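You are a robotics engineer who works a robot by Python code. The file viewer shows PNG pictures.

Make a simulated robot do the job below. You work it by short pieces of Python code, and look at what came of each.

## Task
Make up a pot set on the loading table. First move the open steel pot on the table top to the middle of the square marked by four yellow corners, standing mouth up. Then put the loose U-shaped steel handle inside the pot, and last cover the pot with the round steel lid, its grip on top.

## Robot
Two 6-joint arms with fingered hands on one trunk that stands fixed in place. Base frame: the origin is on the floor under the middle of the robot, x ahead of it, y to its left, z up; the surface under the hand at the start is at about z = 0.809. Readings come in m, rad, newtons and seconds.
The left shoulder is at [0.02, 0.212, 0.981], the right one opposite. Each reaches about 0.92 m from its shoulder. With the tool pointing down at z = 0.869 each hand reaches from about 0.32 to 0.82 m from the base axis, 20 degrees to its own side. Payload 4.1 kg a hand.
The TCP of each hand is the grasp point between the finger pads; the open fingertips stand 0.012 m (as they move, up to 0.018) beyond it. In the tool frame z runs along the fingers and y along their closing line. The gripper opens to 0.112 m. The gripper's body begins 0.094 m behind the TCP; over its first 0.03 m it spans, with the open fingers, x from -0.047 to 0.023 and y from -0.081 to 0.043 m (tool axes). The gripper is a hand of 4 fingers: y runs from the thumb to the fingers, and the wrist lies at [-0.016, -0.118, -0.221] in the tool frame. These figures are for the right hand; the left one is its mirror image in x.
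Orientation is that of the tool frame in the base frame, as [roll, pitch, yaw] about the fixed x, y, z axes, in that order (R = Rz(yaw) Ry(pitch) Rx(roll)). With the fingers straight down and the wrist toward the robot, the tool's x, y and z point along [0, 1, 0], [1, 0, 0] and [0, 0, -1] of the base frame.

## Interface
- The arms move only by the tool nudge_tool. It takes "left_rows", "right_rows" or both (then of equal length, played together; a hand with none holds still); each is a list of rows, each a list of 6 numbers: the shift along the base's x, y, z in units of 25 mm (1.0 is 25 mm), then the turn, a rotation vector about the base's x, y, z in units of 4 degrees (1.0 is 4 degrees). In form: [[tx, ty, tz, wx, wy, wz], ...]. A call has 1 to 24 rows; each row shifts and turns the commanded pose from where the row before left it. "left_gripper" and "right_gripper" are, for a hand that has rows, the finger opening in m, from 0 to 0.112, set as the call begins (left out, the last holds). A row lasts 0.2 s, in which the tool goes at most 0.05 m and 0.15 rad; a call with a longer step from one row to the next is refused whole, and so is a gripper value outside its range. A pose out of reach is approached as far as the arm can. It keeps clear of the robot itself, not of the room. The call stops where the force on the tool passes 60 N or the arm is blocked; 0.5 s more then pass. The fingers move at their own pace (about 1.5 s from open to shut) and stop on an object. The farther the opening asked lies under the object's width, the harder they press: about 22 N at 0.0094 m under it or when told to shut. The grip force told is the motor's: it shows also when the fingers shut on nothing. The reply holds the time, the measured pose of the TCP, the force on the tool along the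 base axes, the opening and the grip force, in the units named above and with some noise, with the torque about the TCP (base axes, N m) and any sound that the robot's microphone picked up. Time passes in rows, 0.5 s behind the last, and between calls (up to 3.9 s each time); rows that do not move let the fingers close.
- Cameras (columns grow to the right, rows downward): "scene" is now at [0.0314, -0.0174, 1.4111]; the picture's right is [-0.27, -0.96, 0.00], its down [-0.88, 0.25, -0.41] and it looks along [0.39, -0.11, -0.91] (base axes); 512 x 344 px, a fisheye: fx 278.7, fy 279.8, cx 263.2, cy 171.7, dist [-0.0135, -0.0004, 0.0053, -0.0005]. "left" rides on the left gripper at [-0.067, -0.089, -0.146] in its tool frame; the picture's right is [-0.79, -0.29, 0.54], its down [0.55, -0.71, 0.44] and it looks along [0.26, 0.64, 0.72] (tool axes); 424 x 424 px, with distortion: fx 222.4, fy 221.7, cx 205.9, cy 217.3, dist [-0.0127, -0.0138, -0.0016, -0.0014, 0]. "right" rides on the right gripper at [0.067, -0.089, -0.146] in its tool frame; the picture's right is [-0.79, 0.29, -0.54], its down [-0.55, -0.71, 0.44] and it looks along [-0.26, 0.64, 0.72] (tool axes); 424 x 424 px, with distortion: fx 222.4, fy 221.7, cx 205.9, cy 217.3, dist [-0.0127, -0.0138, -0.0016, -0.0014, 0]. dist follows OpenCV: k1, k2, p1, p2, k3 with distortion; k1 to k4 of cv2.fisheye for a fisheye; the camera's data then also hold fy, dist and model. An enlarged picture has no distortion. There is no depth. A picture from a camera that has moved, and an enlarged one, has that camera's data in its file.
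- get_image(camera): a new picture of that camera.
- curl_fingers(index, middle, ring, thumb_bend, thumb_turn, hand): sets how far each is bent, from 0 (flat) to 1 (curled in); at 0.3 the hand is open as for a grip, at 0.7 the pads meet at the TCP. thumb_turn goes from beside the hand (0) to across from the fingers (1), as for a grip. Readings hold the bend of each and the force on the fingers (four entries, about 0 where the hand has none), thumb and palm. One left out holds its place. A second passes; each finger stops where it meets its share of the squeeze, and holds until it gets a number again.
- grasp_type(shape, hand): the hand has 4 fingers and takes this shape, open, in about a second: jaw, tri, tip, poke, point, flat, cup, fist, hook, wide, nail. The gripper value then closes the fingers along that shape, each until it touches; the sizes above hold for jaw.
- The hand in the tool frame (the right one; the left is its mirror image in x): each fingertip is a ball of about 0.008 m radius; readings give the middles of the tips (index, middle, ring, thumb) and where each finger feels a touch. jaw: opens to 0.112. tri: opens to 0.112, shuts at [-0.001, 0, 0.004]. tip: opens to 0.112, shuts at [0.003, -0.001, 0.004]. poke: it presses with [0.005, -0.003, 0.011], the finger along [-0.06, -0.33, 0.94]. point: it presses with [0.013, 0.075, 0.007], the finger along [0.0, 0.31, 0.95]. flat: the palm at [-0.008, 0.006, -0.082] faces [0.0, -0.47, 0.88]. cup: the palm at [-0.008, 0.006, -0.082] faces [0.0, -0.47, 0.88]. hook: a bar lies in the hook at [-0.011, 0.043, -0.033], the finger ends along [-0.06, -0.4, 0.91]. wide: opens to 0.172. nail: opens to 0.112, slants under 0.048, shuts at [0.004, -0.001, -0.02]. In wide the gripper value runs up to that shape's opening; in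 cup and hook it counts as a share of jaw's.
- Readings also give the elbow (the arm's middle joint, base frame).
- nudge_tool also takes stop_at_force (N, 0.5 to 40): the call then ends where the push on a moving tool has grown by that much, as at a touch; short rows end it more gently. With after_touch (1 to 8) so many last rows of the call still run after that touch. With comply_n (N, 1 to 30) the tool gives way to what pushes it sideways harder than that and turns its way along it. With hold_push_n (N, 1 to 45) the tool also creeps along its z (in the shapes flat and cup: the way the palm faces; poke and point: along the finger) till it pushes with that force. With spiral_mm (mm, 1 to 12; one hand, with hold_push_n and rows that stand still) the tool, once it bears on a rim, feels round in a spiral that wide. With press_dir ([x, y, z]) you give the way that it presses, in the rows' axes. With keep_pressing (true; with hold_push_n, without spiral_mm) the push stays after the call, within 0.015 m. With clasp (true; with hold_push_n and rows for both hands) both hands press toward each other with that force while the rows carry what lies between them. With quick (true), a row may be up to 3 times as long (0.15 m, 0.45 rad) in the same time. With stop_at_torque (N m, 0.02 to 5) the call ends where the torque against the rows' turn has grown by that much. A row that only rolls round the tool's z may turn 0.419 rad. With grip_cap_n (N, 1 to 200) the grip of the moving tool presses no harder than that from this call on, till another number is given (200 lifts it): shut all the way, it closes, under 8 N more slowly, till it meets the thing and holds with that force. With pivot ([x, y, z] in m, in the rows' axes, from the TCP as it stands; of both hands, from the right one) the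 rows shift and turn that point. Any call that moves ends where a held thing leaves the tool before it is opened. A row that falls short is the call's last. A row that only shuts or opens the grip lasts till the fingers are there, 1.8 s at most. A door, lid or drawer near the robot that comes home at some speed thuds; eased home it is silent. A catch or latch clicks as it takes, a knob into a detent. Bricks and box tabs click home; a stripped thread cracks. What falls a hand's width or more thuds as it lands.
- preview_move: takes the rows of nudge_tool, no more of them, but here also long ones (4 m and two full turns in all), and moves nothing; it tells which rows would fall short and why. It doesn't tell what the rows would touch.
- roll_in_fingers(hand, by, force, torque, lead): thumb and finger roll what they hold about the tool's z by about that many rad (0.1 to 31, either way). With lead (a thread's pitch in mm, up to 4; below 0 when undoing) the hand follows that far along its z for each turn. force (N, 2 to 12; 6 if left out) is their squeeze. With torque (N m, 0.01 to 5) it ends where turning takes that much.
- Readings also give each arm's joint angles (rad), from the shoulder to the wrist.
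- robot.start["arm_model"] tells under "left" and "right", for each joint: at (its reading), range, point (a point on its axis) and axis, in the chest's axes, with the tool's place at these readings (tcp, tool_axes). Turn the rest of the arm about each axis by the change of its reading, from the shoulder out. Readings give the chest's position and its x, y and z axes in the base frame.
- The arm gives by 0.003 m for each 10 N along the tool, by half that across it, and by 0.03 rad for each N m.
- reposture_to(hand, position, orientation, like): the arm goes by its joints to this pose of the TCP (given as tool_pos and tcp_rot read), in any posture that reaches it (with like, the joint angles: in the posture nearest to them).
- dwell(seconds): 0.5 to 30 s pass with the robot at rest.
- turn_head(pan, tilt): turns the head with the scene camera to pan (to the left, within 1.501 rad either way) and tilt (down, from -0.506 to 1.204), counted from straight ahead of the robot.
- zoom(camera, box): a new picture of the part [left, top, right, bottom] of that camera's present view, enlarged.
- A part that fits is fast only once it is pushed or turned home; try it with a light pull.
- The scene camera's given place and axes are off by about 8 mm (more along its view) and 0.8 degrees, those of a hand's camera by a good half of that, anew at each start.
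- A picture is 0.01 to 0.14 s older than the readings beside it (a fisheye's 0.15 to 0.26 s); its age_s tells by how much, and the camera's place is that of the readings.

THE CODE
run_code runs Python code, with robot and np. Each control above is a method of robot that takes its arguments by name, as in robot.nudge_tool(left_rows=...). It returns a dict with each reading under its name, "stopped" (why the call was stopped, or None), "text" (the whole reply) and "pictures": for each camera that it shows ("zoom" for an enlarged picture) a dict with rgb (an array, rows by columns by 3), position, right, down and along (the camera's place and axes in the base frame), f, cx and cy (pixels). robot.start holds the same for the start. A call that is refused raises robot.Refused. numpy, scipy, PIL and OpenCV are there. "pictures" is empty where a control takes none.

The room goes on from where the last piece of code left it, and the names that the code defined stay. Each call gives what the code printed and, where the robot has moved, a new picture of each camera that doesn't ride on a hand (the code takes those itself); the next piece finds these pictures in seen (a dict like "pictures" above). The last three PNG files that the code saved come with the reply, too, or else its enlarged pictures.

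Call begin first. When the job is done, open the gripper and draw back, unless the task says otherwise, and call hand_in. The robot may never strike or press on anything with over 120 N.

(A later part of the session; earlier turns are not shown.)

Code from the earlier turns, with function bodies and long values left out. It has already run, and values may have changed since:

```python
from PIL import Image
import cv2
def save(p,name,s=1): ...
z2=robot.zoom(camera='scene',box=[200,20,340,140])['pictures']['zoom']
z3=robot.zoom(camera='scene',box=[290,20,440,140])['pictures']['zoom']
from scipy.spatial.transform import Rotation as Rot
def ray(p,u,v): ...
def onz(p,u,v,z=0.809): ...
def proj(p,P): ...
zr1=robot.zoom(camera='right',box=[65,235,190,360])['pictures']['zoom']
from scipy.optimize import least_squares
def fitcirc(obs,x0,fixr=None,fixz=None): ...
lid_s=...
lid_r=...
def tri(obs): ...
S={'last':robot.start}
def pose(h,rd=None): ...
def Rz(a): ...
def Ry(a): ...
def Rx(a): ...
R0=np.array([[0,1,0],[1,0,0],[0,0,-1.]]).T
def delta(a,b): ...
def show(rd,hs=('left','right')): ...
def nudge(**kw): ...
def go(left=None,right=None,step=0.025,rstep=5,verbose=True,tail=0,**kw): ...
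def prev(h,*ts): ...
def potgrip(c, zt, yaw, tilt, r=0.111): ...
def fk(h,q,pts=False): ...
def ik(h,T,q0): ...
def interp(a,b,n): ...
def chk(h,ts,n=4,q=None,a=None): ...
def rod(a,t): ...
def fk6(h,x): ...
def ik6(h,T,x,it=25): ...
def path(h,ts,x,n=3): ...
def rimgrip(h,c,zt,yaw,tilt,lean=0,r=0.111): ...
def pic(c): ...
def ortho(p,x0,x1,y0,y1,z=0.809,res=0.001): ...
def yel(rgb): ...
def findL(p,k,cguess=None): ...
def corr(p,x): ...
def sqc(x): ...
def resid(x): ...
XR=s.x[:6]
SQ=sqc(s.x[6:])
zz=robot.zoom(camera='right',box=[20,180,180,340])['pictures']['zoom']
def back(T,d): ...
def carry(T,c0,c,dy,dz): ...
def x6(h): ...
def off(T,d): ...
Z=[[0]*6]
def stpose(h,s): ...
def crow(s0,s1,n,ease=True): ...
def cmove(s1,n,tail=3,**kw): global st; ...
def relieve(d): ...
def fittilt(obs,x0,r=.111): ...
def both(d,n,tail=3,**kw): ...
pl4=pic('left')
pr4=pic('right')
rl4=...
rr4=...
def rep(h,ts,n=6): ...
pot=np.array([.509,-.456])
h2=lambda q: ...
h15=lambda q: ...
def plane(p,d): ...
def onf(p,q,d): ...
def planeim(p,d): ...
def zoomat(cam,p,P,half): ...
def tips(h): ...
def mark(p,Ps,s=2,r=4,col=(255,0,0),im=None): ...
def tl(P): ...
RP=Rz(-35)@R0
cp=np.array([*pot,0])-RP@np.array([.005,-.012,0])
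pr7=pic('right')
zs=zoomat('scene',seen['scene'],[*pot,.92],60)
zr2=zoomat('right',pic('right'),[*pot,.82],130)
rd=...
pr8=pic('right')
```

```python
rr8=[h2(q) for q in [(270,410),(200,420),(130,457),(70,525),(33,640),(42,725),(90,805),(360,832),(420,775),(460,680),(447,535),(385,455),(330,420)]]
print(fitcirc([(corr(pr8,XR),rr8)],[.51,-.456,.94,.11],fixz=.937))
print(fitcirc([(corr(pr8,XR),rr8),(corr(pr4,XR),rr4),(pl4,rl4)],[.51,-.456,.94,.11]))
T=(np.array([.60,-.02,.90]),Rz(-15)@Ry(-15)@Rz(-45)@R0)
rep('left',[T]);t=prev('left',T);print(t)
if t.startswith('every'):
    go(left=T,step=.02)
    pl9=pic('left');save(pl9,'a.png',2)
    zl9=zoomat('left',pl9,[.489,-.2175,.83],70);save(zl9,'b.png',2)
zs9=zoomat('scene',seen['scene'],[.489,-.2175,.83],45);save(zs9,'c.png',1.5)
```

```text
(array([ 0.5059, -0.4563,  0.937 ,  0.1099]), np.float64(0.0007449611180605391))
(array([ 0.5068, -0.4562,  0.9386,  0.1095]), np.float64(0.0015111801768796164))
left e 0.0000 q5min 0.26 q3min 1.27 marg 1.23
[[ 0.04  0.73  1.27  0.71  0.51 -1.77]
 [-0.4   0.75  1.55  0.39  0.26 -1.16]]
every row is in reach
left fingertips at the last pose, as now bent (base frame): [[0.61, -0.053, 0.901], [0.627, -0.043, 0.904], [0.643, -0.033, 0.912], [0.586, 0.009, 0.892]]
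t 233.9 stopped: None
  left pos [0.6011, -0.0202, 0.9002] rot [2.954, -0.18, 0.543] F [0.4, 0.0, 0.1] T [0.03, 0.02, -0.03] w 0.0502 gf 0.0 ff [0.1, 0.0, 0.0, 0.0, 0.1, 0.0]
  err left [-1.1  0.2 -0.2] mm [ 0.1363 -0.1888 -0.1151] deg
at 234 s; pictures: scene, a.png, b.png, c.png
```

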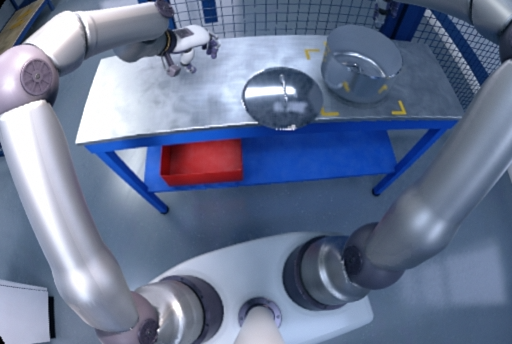

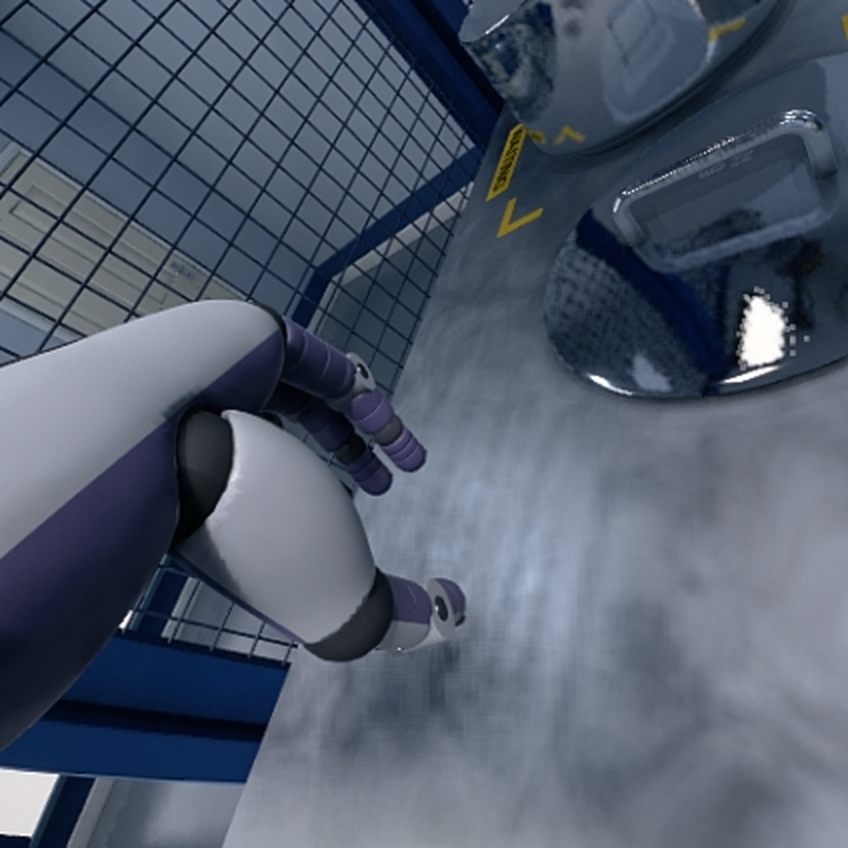

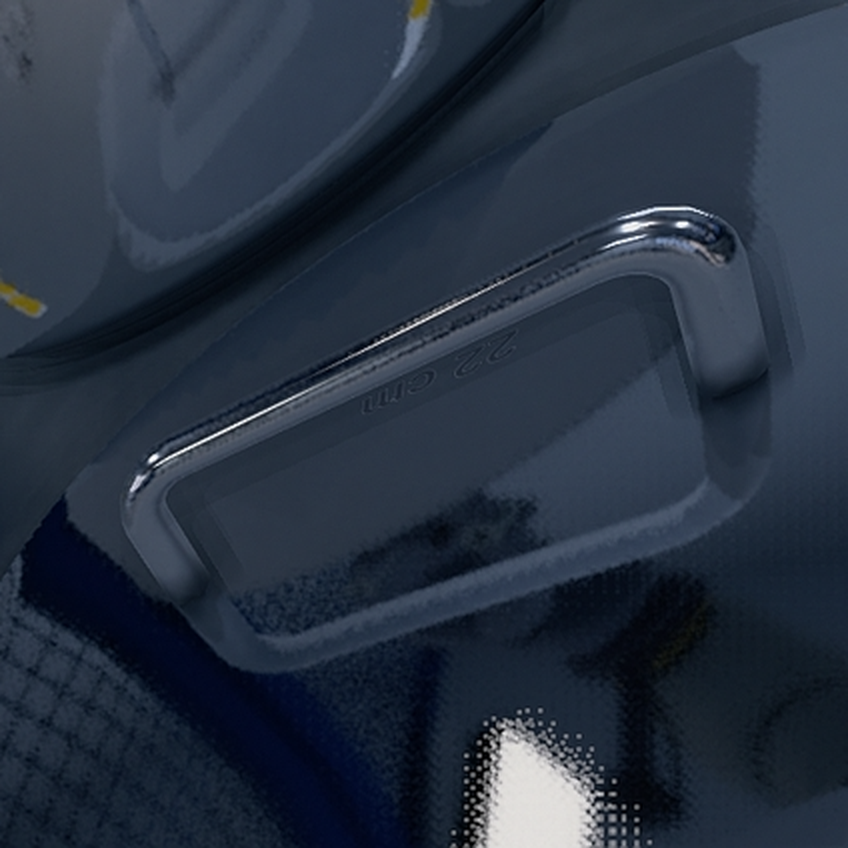

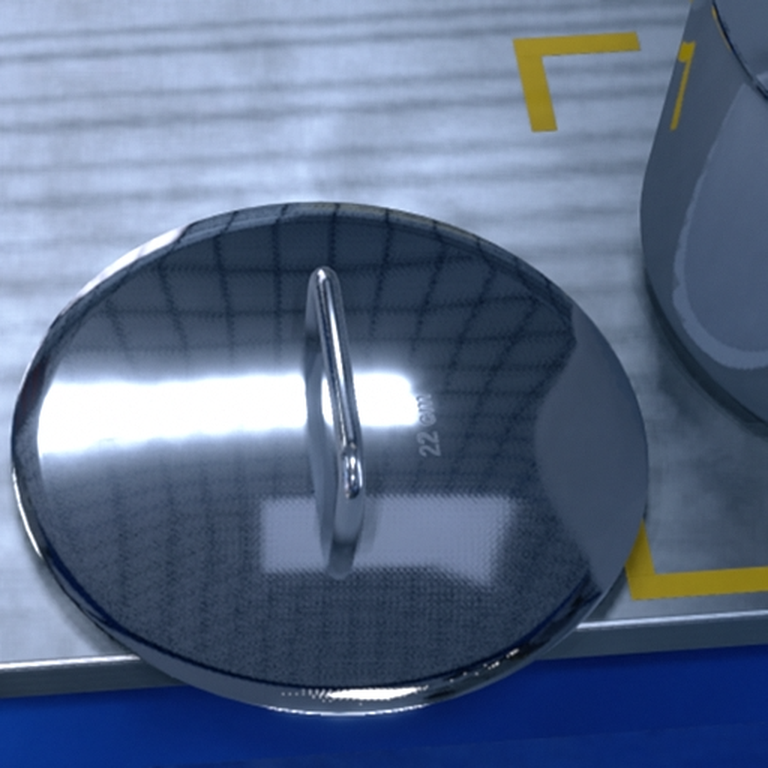

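```python
lid_z=[h2(q) for q in [(430,78),(280,115),(150,215),(68,345),(53,440),(100,605),(180,695),(300,748),(415,762),(565,733),(700,640),(780,510),(798,400),(770,260),(680,155),(570,100)]]
zc=corr(zz,XR)
print(fitcirc([(zc,lid_z)],[.49,-.21,.82,.113],fixz=.818))
print(fitcirc([(zc,lid_z),(corr(zr1,XR),lid_r)],[.49,-.21,.82,.113]))
for zb in (.845,.852,.858):
    a=onz(zc,*h2((385,448)),zb);b=onz(zc,*h2((595,300)),zb);print(zb,a,b,np.degrees(np.arctan2(*(b-a)[1::-1])))
lc=np.array([.489,-.2175,0]);
def onbow(p,q,yaw=-10):
    n=Rz(yaw)@np.array([0,1.,0]);e=Rz(yaw)@np.array([1.,0,0]);r_=ray(p,*q);o=np.array(p['position']);P=o+r_*((lc-o)@n)/(r_@n);return np.array([(P-lc)@e,P[2]])
for nm,q in dict(far_foot=(185,590),near_foot=(733,375),far_top=(200,447),mid_top=(400,350),near_top=(620,246),mid_upper=(392,330),mid_lower=(410,370),refl=(480,595)).items(): print(nm,onbow(zl9,h2(q)))
```

```text
(array([ 0.4886, -0.2171,  0.818 ,  0.1127]), np.float64(0.0006497143571538486))
(array([ 0.4884, -0.2171,  0.8175,  0.1127]), np.float64(0.0007061947641267605))
0.845 [ 0.4536 -0.2094  0.845 ] [ 0.5284 -0.2232  0.845 ] -10.510171831120925
0.852 [ 0.4528 -0.2097  0.852 ] [ 0.5263 -0.2233  0.852 ] -10.510171831120918
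0.858 [ 0.4521 -0.21    0.858 ] [ 0.5244 -0.2234  0.858 ] -10.510171831120935
far_foot [0.0484 0.8221]
near_foot [-0.0436  0.82  ]
far_top [0.0312 0.8546]
mid_top [-0.0042  0.8541]
near_top [-0.0349  0.8532]
mid_upper [-0.0043  0.8586]
mid_lower [-0.0044  0.8493]
refl [-0.      0.7908]
at 234 s; pictures: none, as the robot has not moved
```

```python
lc=np.array([.4885,-.2172]);pot=np.array([.5075,-.4563])
RL=Rz(79.5)@R0
A1=(np.array([.50,-.33,1.05]),Rz(20)@R0);A2=(np.array([*lc,.93]),RL);A3=(np.array([*lc,.845]),RL);A4=(np.array([*lc,1.0]),RL)
for ye in (79.5,50,30):
    rep('right',[A1,A2,A3,A4,(np.array([*pot,1.0]),Rz(ye)@R0),(np.array([*pot,.96]),Rz(ye)@R0),(np.array([*pot,1.04]),Rz(ye)@R0)])
print(prev('right',A1,A2,A3,A4,(np.array([*pot,1.0]),Rz(50)@R0)))
```

```text
right e 0.0546 q5min 0.57 q3min 0.15 marg 0.00
[[ 0.15  0.19  1.8  -1.    0.66  1.03]
 [ 0.01  0.15  1.68 -0.12  0.71 -0.4 ]
 [-0.    0.48  1.55  0.34  1.03 -1.57]
 [ 0.06  0.6   1.64  0.39  0.85 -1.73]
 [-0.05  0.42  1.41  0.3   1.19 -1.45]
 [ 0.39  0.77  0.46  0.33  1.9  -1.68]
 [ 0.41  0.73  0.68  0.31  1.74 -1.76]
 [ 0.36  0.73  0.43  0.34  1.91 -1.64]]
right e 0.0001 q5min 0.57 q3min 0.90 marg 0.56
[[ 0.15  0.19  1.8  -1.    0.66  1.03]
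 [ 0.01  0.15  1.68 -0.12  0.71 -0.4 ]
 [-0.    0.48  1.55  0.34  1.03 -1.57]
 [ 0.06  0.6   1.64  0.39  0.85 -1.73]
 [-0.05  0.42  1.41  0.3   1.19 -1.45]
 [ 0.4   0.48  1.03  0.31  1.32 -1.37]
 [ 0.42  0.5   1.13  0.33  1.22 -1.44]
 [ 0.37  0.49  0.9   0.29  1.44 -1.31]]
right e 0.0001 q5min 0.57 q3min 1.19 marg 0.81
[[ 0.15  0.19  1.8  -1.    0.66  1.03]
 [ 0.01  0.15  1.68 -0.12  0.71 -0.4 ]
 [-0.    0.48  1.55  0.34  1.03 -1.57]
 [ 0.06  0.6   1.64  0.39  0.85 -1.73]
 [-0.05  0.42  1.41  0.3   1.19 -1.45]
 [ 0.37  0.35  1.3   0.24  0.99 -1.07]
 [ 0.4   0.38  1.38  0.27  0.89 -1.14]
 [ 0.34  0.34  1.19  0.2   1.1  -1.01]]
every row is in reach
right fingertips at the last pose, as now bent (base frame): [[0.513, -0.44, 0.995], [0.506, -0.476, 1.035], [0.515, -0.49, 1.046], [0.496, -0.47, 0.996]]
at 234 s; pictures: scene
```

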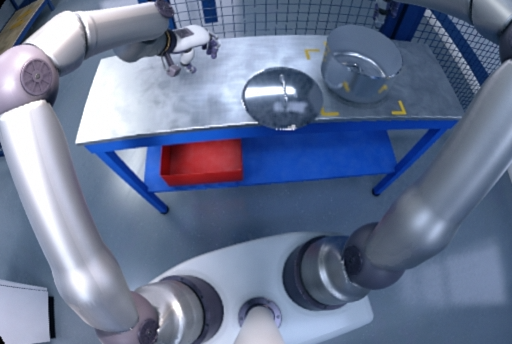

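```python
go(right=A1,step=.02,verbose=False)
rd=robot.grasp_type(shape='jaw',hand='right');S['last']=rd
go(right=(np.array([*lc,1.0]),RL),step=.02,right_gripper=.045,verbose=False)
go(right=(np.array([*lc,.885]),RL),step=.015,tail=2)
print(S['last']['right_fingertips'])
pr9=pic('right');save(pr9,'a.png',2)
zl9=zoomat('left',pl9,[.489,-.2175,.85],75);save(zl9,'b.png',2)
```

```text
t 242.6 stopped: None
  right pos [0.4912, -0.218, 0.8846] rot [-3.137, -0.005, 2.958] F [0.3, 0.0, 0.1] T [-0.01, -0.04, 0.04] w 0.0457 gf 0.1 ff [0.1, 0.0, 0.0, 0.1, 0.0, 0.0]
  err right [-2.7  0.8  0.4] mm [ 0.2065 -0.3297  0.0184] deg
[[0.0091, 0.0297, 0.0042], [-0.0107, 0.0294, 0.0035], [-0.0303, 0.0306, 0.0013], [0.0, -0.0316, 0.0031]]
at 243 s; pictures: scene, a.png, b.png
```

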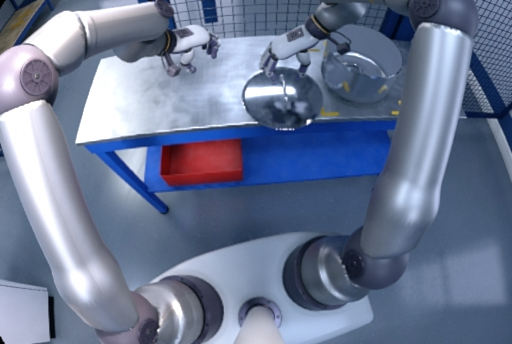

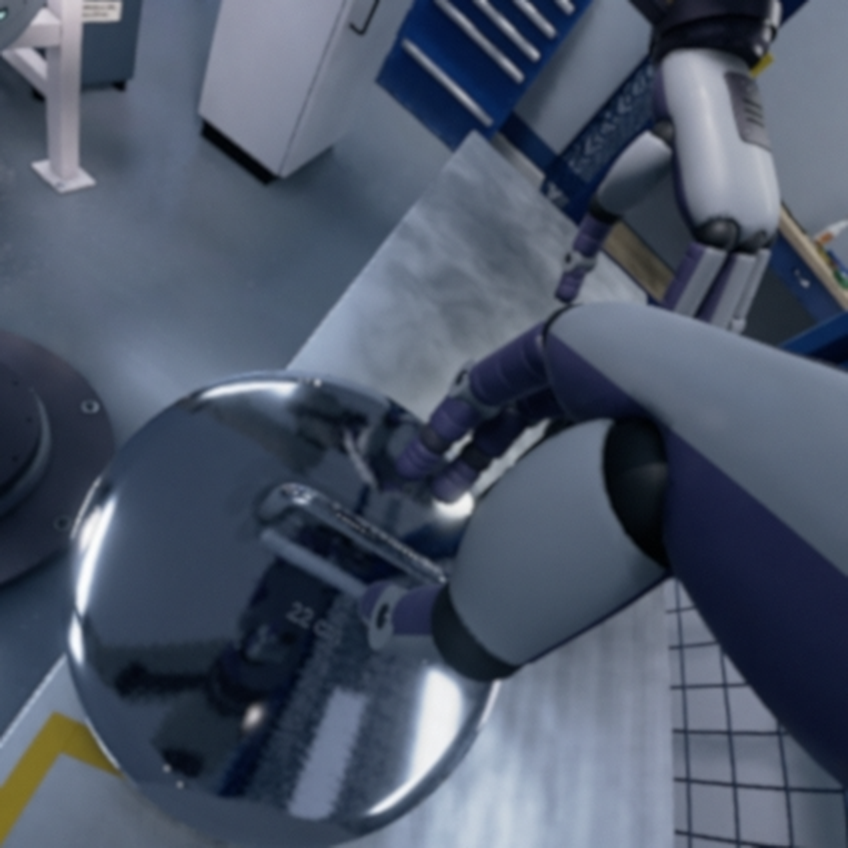

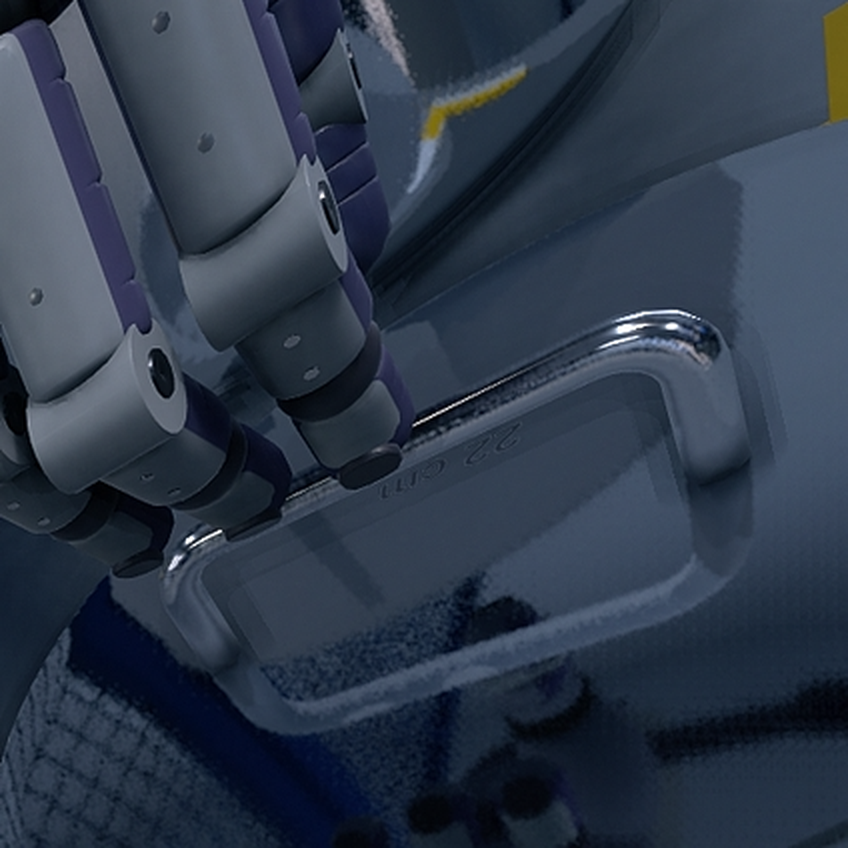

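```python
lr9=[h2(q) for q in [(270,371),(200,386),(130,440),(85,510),(68,600),(75,695),(120,775),(200,832),(370,835),(440,785),(490,715),(350,385)]]
print(fitcirc([(corr(pr9,XR),lr9)],[.49,-.21,.82,.113],fixz=.8175))
print([onz(corr(pr9,XR),*h2(q),.854) for q in [(320,507),(420,568)]])
rd=go(right=(np.array([lc[0]-.001,lc[1],.8455]),RL),step=.004,stop_at_force=3)
print(tips('right'))
zl9=zoomat('left',pl9,[.489,-.2175,.85],75);save(zl9,'b.png',2)
zr9=zoomat('right',pic('right'),[.489,-.2175,.85],80);save(zr9,'a.png',2)
```

```text
(array([ 0.4911, -0.2168,  0.8175,  0.1122]), np.float64(0.0011294800315835186))
[array([ 0.4623, -0.21  ,  0.854 ]), array([ 0.5157, -0.2204,  0.854 ])]
t 245.1 stopped: None
  right pos [0.4847, -0.2154, 0.8457] rot [3.141, -0.003, 2.959] F [0.0, -0.2, -1.2] T [-0.02, 0.0, -0.02] w 0.0457 gf 0.0 ff [0.0, 0.0, 0.0, 0.1, 0.1, 0.0]
  err right [ 2.8 -1.8 -0.2] mm [-0.0647 -0.1628 -0.0382] deg
[[ 0.4811 -0.1845  0.8415]
 [ 0.5006 -0.1884  0.8422]
 [ 0.52   -0.1908  0.8443]
 [ 0.479  -0.2465  0.8426]]
at 245 s; pictures: scene, b.png, a.png
```

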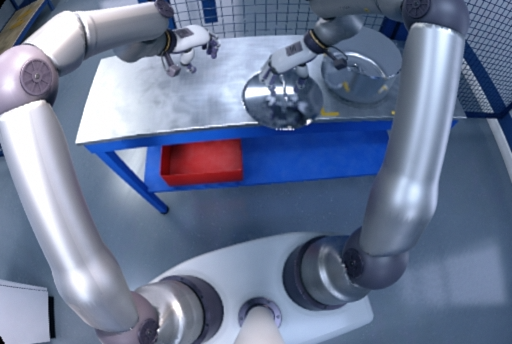

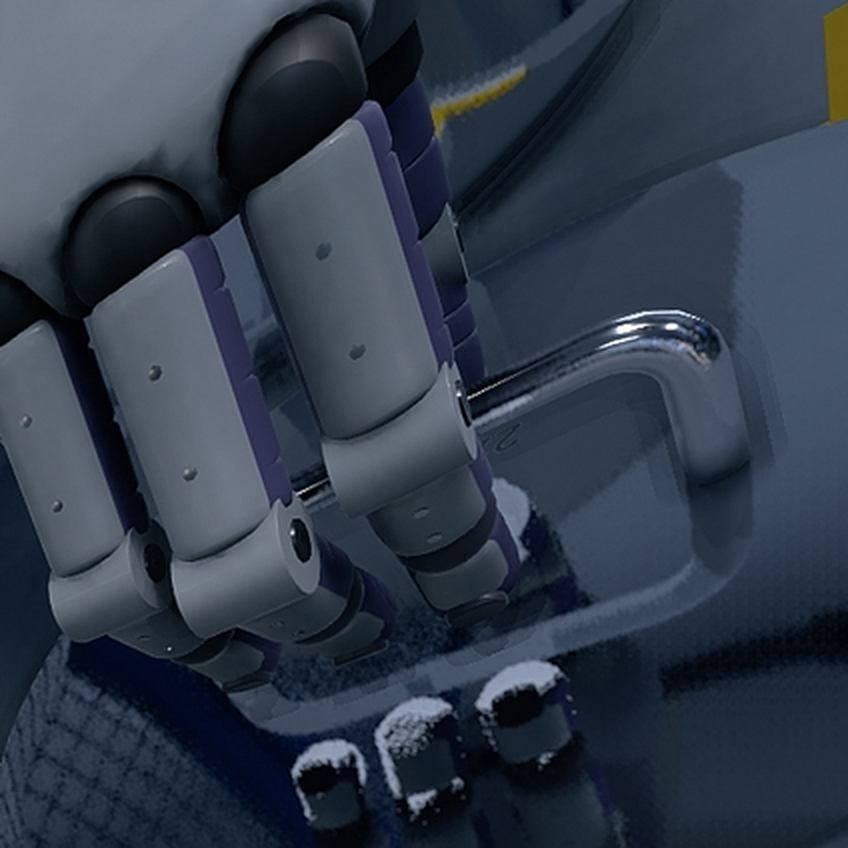

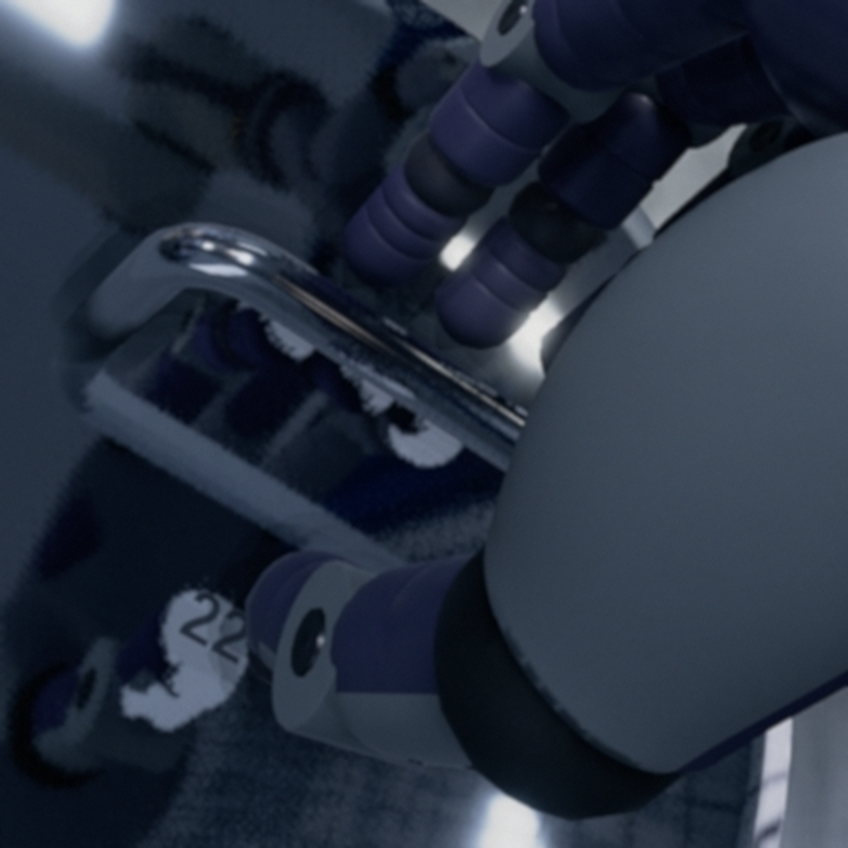

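```python
rd=nudge(right_rows=[[.003/.025,-.0007/.025,0,0,0,0]]+Z*2);show(rd,['right'])
rd=nudge(right_rows=Z*9,right_gripper=0,grip_cap_n=200);show(rd,['right'])
print(rd['right_fingertips'],rd.get('right_touch'))
zl9=zoomat('left',pl9,[.489,-.2175,.85],75);save(zl9,'b.png',2)
zr9=zoomat('right',pic('right'),[.489,-.2175,.85],80);save(zr9,'a.png',2)
```

```text
t 245.8 stopped: None
  right pos [0.4878, -0.2161, 0.8459] rot [3.141, -0.003, 2.959] F [0.0, 1.0, -0.7] T [0.03, 0.03, -0.02] w 0.0457 gf 0.0 ff [0.1, 0.0, 0.2, 0.1, 0.1, 0.0]
t 249.6 stopped: None
  right pos [0.4868, -0.2162, 0.8451] rot [3.141, -0.005, 2.961] F [-0.4, -1.1, -0.7] T [0.01, 0.04, 0.01] w 0.0001 gf 22.1 ff [13.8, 0.1, 1.7, 0.0, 17.4, 0.1]
[[0.0061, 0.0043, 0.0036], [-0.0106, 0.0028, 0.0025], [-0.0292, 0.0067, 0.0005], [0.0003, -0.0055, 0.0015]] [[0.0042, 0.0016, -0.0038], None, [-0.0301, 0.0047, -0.008], [-0.0002, -0.0035, -0.0036]]
at 250 s; pictures: scene, b.png, a.png
```

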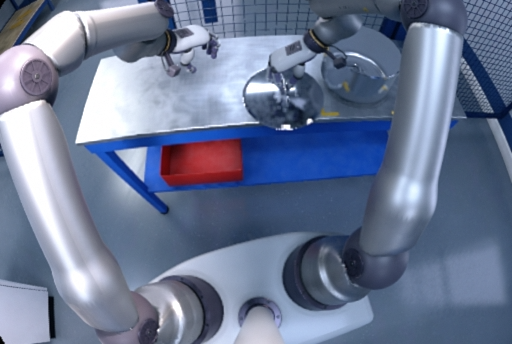

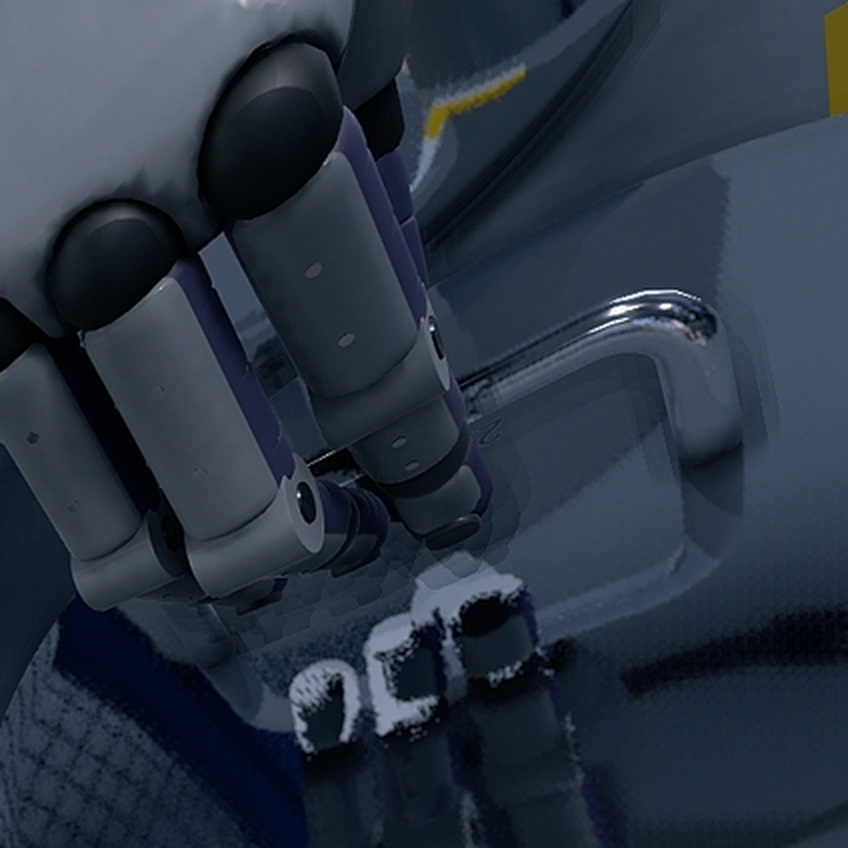

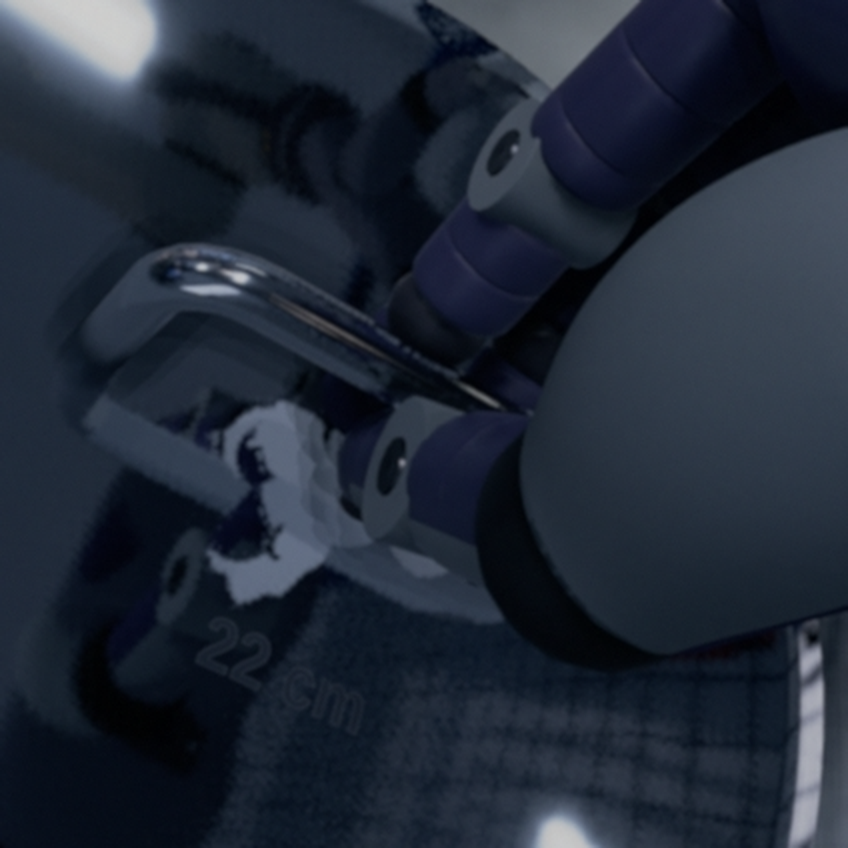

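```python
rd=nudge(right_rows=[[0,.03,.1,0,0,0]]*10+Z*5);show(rd,['right']);print(rd.get('right_mean force'))
print(rd['right_fingertips'],rd.get('right_touch'))
pl9=pic('left');save(pl9,'b.png',2)
pr9=pic('right');save(pr9,'a.png',2)
zs9=zoomat('scene',seen['scene'],[.489,-.2175,.86],55);save(zs9,'c.png',1.5)
```

```text
t 252.8 stopped: None
  right pos [0.4888, -0.2082, 0.8699] rot [3.141, -0.003, 2.959] F [0.8, 0.1, -2.6] T [0.03, 0.0, 0.02] w 0.0001 gf 22.3 ff [14.8, 0.0, 1.8, 0.1, 17.8, 0.0]
[0.05, -0.04, -2.36]
[[0.0061, 0.0043, 0.0036], [-0.0106, 0.0028, 0.0025], [-0.0287, 0.0048, -0.0011], [0.0003, -0.0055, 0.0015]] [[0.0056, 0.0022, -0.004], None, [-0.0293, 0.005, -0.0097], [0.0013, -0.0031, -0.0036]]
at 253 s; pictures: scene, b.png, a.png, c.png
```

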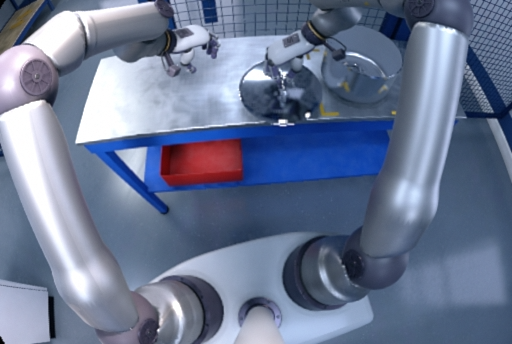

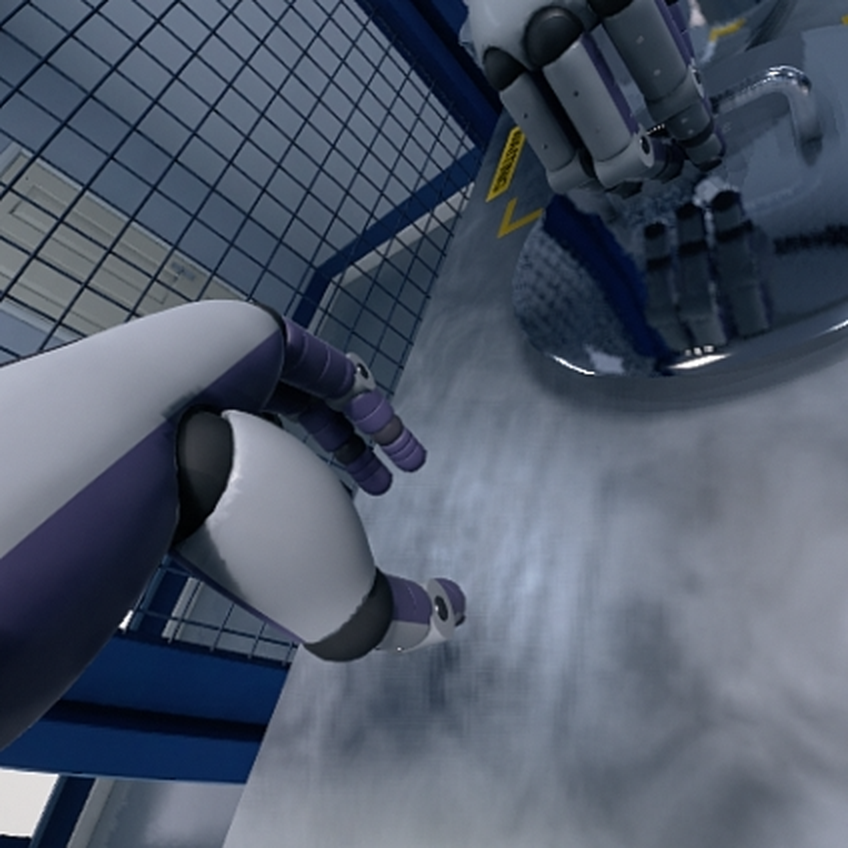

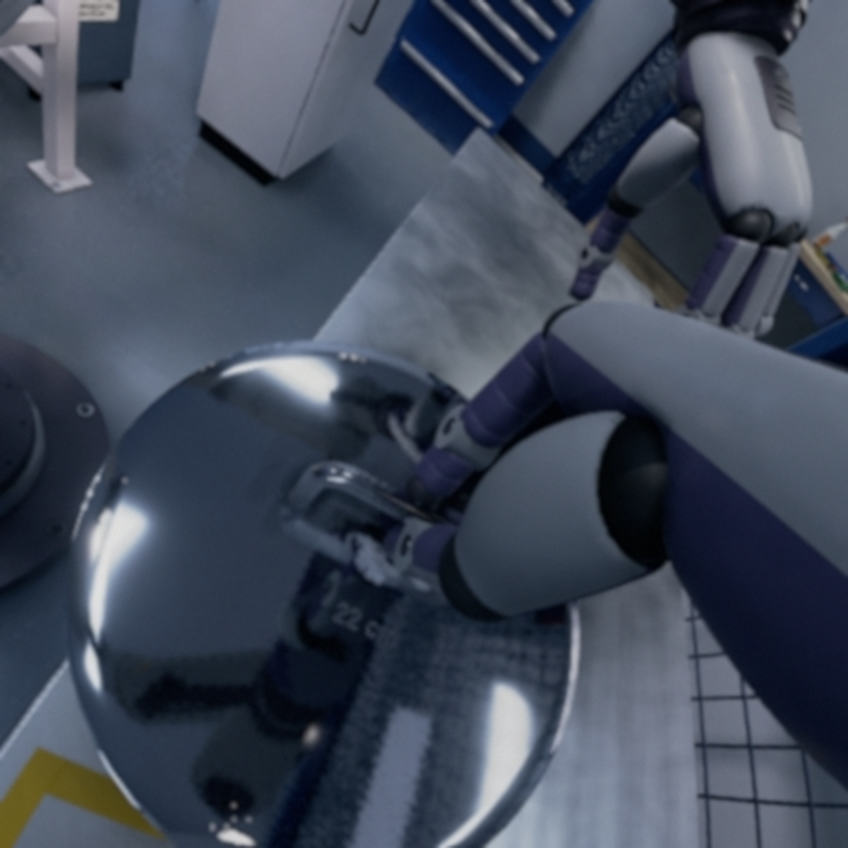

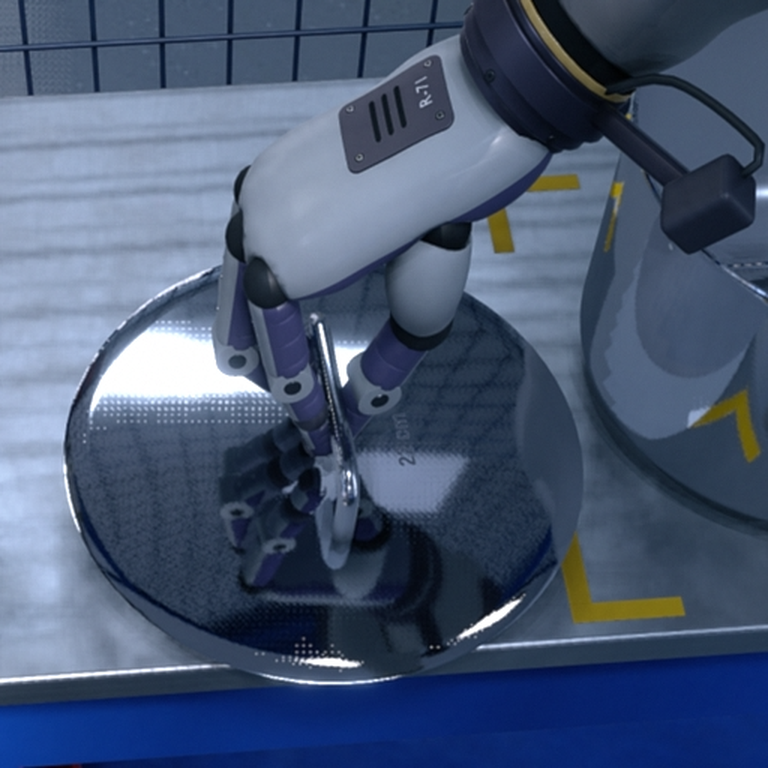

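```python
rd=go(right=(np.array([.492,-.20,1.0]),RL),step=.012)
RE=Rz(35)@R0
if not rd['stopped']: rd=go(right=(np.array([.52,-.28,1.035]),RE),step=.01,rstep=3,tail=3)
print(rd['right_fingertips'],rd.get('right_touch'))
T=(np.array([.62,-.02,.93]),Rz(-40)@Ry(-40)@Rz(-20)@R0)
def campose(h,T):
    s=-1 if h=='left' else 1
    q=dict(pl9 if h=='left' else pr9)
    q['position']=T[0]+T[1]@np.array([s*.067,-.089,-.146])
    for k,v in (('right',[-.79,s*.29,-s*.54]),('down',[-s*.55,-.71,.44]),('along',[-s*.26,.64,.72])): q[k]=T[1]@np.array(v)
    return q
q=campose('left',T);print(q['position'],proj(q,[[.52,-.28,1.0],[.507,-.456,.94]]));rep('left',[T])
pr10=pic('right');save(pr10,'a.png',2)
```

```text
t 255.4 stopped: None
  right pos [0.4911, -0.1998, 0.9994] rot [3.141, -0.003, 2.961] F [-0.4, 0.6, -2.7] T [-0.04, 0.03, -0.01] w 0.0001 gf 21.9 ff [14.8, 0.0, 1.5, 0.0, 17.7, 0.0]
  err right [ 0.9 -0.2  0.6] mm [-0.0645 -0.1629 -0.1528] deg
t 259.1 stopped: None
  right pos [0.5198, -0.2798, 1.035] rot [-3.139, 0.008, 2.178] F [-0.7, 0.1, -2.9] T [0.0, 0.03, 0.02] w 0.0001 gf 21.5 ff [16.4, 0.0, 1.6, 0.0, 18.7, 0.0]
  err right [ 0.2 -0.2  0. ] mm [0.4609 0.1404 0.2104] deg
[[0.0058, 0.0046, 0.0056], [-0.0106, 0.0028, 0.0025], [-0.0296, 0.0037, -0.0009], [0.0003, -0.0055, 0.0015]] [[0.0064, 0.002, -0.0041], None, [-0.0289, 0.0035, -0.0102], [0.0007, -0.0032, -0.004]]
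[0.4647 0.0679 0.9734] [[299.4998  33.9925]
 [349.6726  41.5844]]
left e 0.0001 q5min 0.26 q3min 1.51 marg 0.36
[[-0.4   0.75  1.54  0.4   0.26 -1.16]
 [-0.11  0.76  1.57  1.74  0.61 -2.65]]
at 259 s; pictures: scene, a.png
```

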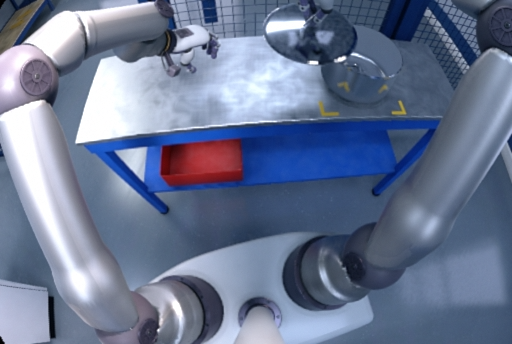

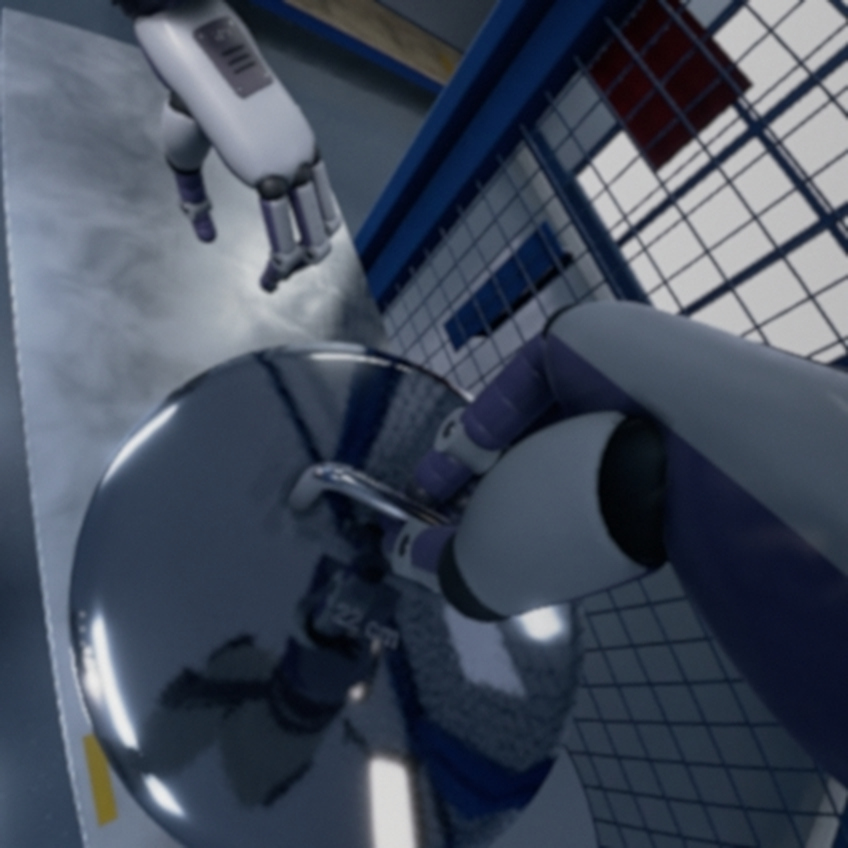

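```python
T=(np.array([.60,-.03,.95]),Rx(-15)@Rz(-40)@Ry(-40)@Rz(-20)@R0)
q=campose('left',T);print(q['position'],proj(q,[[.52,-.28,1.0],[.507,-.456,.94],[.40,-.456,.94],[.62,-.456,.94]]),T[0]+T[1]@np.array([.016,-.118,-.221]));rep('left',[T]);t=prev('left',T);print(t)
if t.startswith('every'):
    go(left=T,step=.02,rstep=3)
    pl10=pic('left');save(pl10,'a.png',2)
    zl10=zoomat('left',pl10,[.52,-.28,1.0],90);save(zl10,'b.png',2)
zs10=zoomat('scene',seen['scene'],[.52,-.33,.98],70);save(zs10,'c.png',1.5)
```

```text
[0.4447 0.0661 0.9691] [[335.8787 100.5799]
 [390.4405 110.2975]
 [459.759   58.2579]
 [332.9459 152.0781]] [0.4649 0.1756 1.    ]
left e 0.0001 q5min 0.26 q3min 1.52 marg 0.23
[[-0.4   0.75  1.54  0.4   0.26 -1.16]
 [-0.04  0.78  1.69  1.95  0.88 -2.77]]
every row is in reach
left fingertips at the last pose, as now bent (base frame): [[0.605, -0.056, 0.972], [0.622, -0.045, 0.973], [0.636, -0.031, 0.978], [0.59, -0.014, 0.922]]
t 262.4 stopped: None
  left pos [0.6, -0.0305, 0.9496] rot [2.262, -0.072, 0.633] F [-0.5, 0.2, -0.3] T [0.02, 0.01, -0.02] w 0.0502 gf 0.0 ff [0.0, 0.1, 0.1, 0.0, 0.0, 0.0]
  err left [0.  0.5 0.4] mm [-0.2527 -0.0211 -0.057 ] deg
at 262 s; pictures: scene, a.png, b.png, c.png
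```

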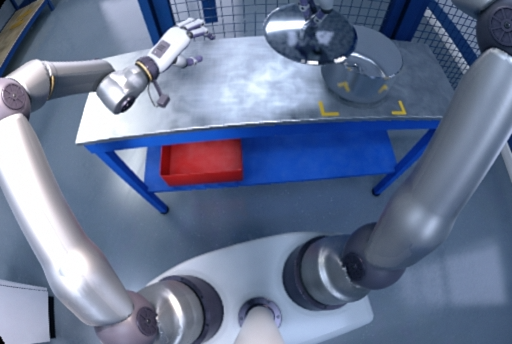

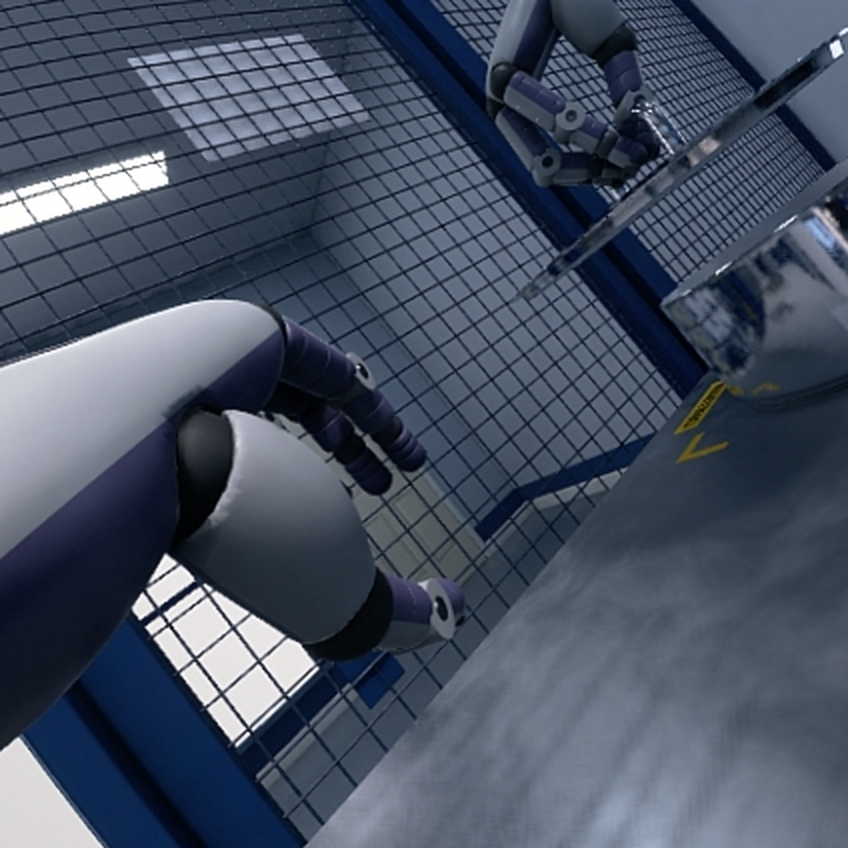

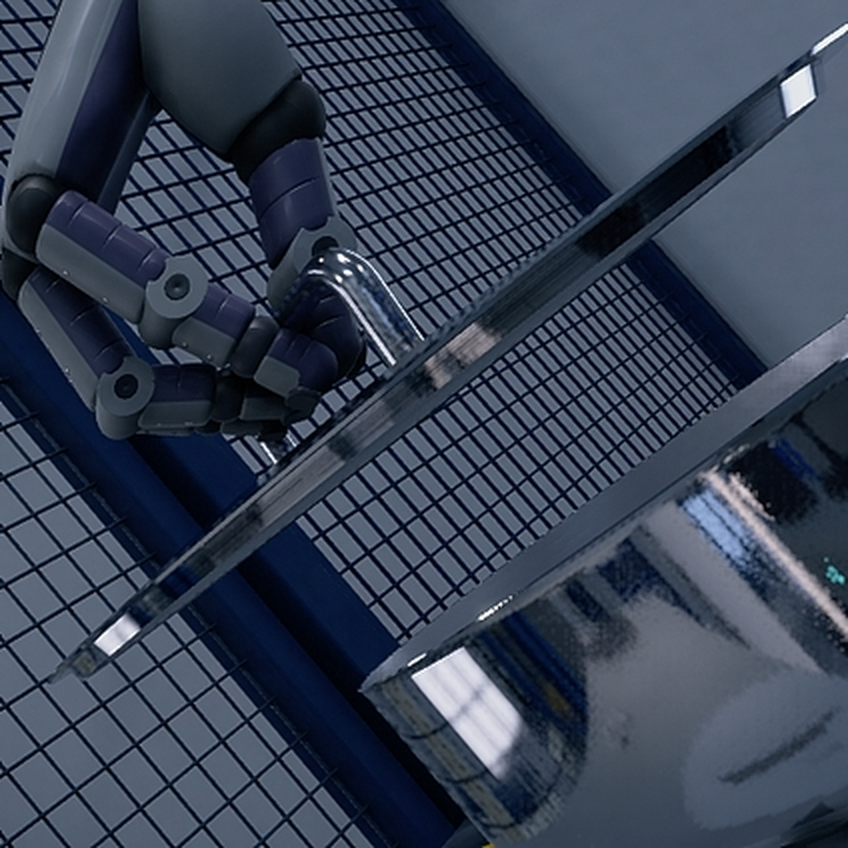

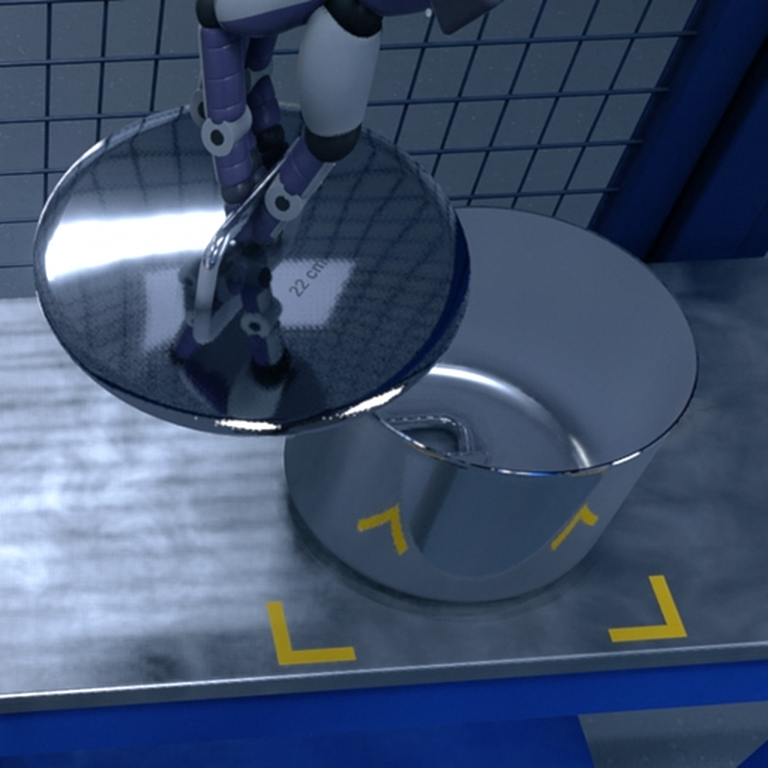

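```python
def circ(c,rx=0,ry=0,r=.111,n=720):
    N=Rot.from_euler('xy',[rx,ry]).as_matrix();a=np.linspace(0,2*np.pi,n)
    return np.array(c)+r*(np.cos(a)[:,None]*N[:,0]+np.sin(a)[:,None]*N[:,1])
def cdist(p,P,pts):
    uv=proj(p,P);A=uv[:-1];B=uv[1:];o=[]
    for q in pts:
        t=np.clip(((q-A)*(B-A)).sum(1)/(((B-A)**2).sum(1)+1e-9),0,1);D=A+t[:,None]*(B-A)-q
        i=np.linalg.norm(D,axis=1).argmin();e=(B-A)[i];o.append((e[0]*D[i,1]-e[1]*D[i,0])/(np.linalg.norm(e)+1e-9))
    return np.array(o)
# head camera: corners, lid on the table, pot rim
sobs=[(k,proj(z3,[*findL(z3,k)[0],.809])[0]) for k in range(3)]
rim_s10=[h15(q) for q in [(500,208),(570,222),(640,265),(685,320),(697,365),(680,420),(630,459),(560,474),(480,467),(410,440)]]
def rs(x):
    o=[]
    for k,uv in sobs:o+=list(proj(corr(z3,x[:6]),SQ[k])[0]-uv)
    o+=list(cdist(corr(z2,x[:6]),circ([.4886,-.2171,.8165],r=.1127),np.array(lid_s,float))/1.5)
    o+=list(cdist(corr(zs10,x[:6]),circ([x[6],x[7],x[8]],r=x[9]),rim_s10))
    return np.r_[o,x[:3]/.006,x[3:6]/.012,(x[8]-.938)/.001,(x[9]-.1105)/.001]
s=least_squares(rs,np.r_[np.zeros(6),.5075,-.456,.938,.1105],x_scale=.01);XS=s.x[:6];print('head',s.x,np.std(s.fun))
potS=s.x[6:]
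lid_s10=[h15(q) for q in [(34,260),(45,205),(80,157),(130,122),(180,105),(380,135),(430,175),(460,225),(470,270),(458,325),(425,375),(370,411),(300,433),(230,433),(160,415),(100,380),(52,325)]]
lid_r10=[h2(q) for q in [(320,341),(250,352),(180,390),(120,450),(80,535),(68,610),(78,700),(115,778),(170,835),(400,360),(455,387),(582,650),(570,730),(530,810)]]
def rl_(x):
    P=circ(x[:3],x[3],x[4],r=.1127)
    return np.r_[cdist(corr(zs10,XS),P,lid_s10)/1.5,cdist(corr(pr10,XR),P,lid_r10)/.7]
s=least_squares(rl_,[.52,-.28,1.005,0,0],x_scale=.01);print('lid',s.x,np.degrees(s.x[3:]),np.std(s.fun));LID=s.x
print('tcp',pose('right')[0])
im=cv2.resize(zl10['rgb'],None,fx=2,fy=2,interpolation=cv2.INTER_CUBIC)
for P,col in ((circ(LID[:3],*LID[3:],r=.1127,n=90),(255,0,0)),(circ(potS[:3],r=potS[3],n=90),(0,255,0))): mark(zl10,P,r=1,col=col,im=im)
Image.fromarray(im).save('a.png')
```

```text
head [ 0.0024 -0.0066  0.0001 -0.0068  0.0131  0.0004  0.5081 -0.455   0.9379
  0.1099] 0.637993738926196
lid [ 0.5221 -0.2866  1.0094 -0.0651 -0.0764] [-3.7323 -4.3756] 1.5611857653822836
tcp [ 0.5199 -0.2797  1.0349]
at 262 s; pictures: a.png
```

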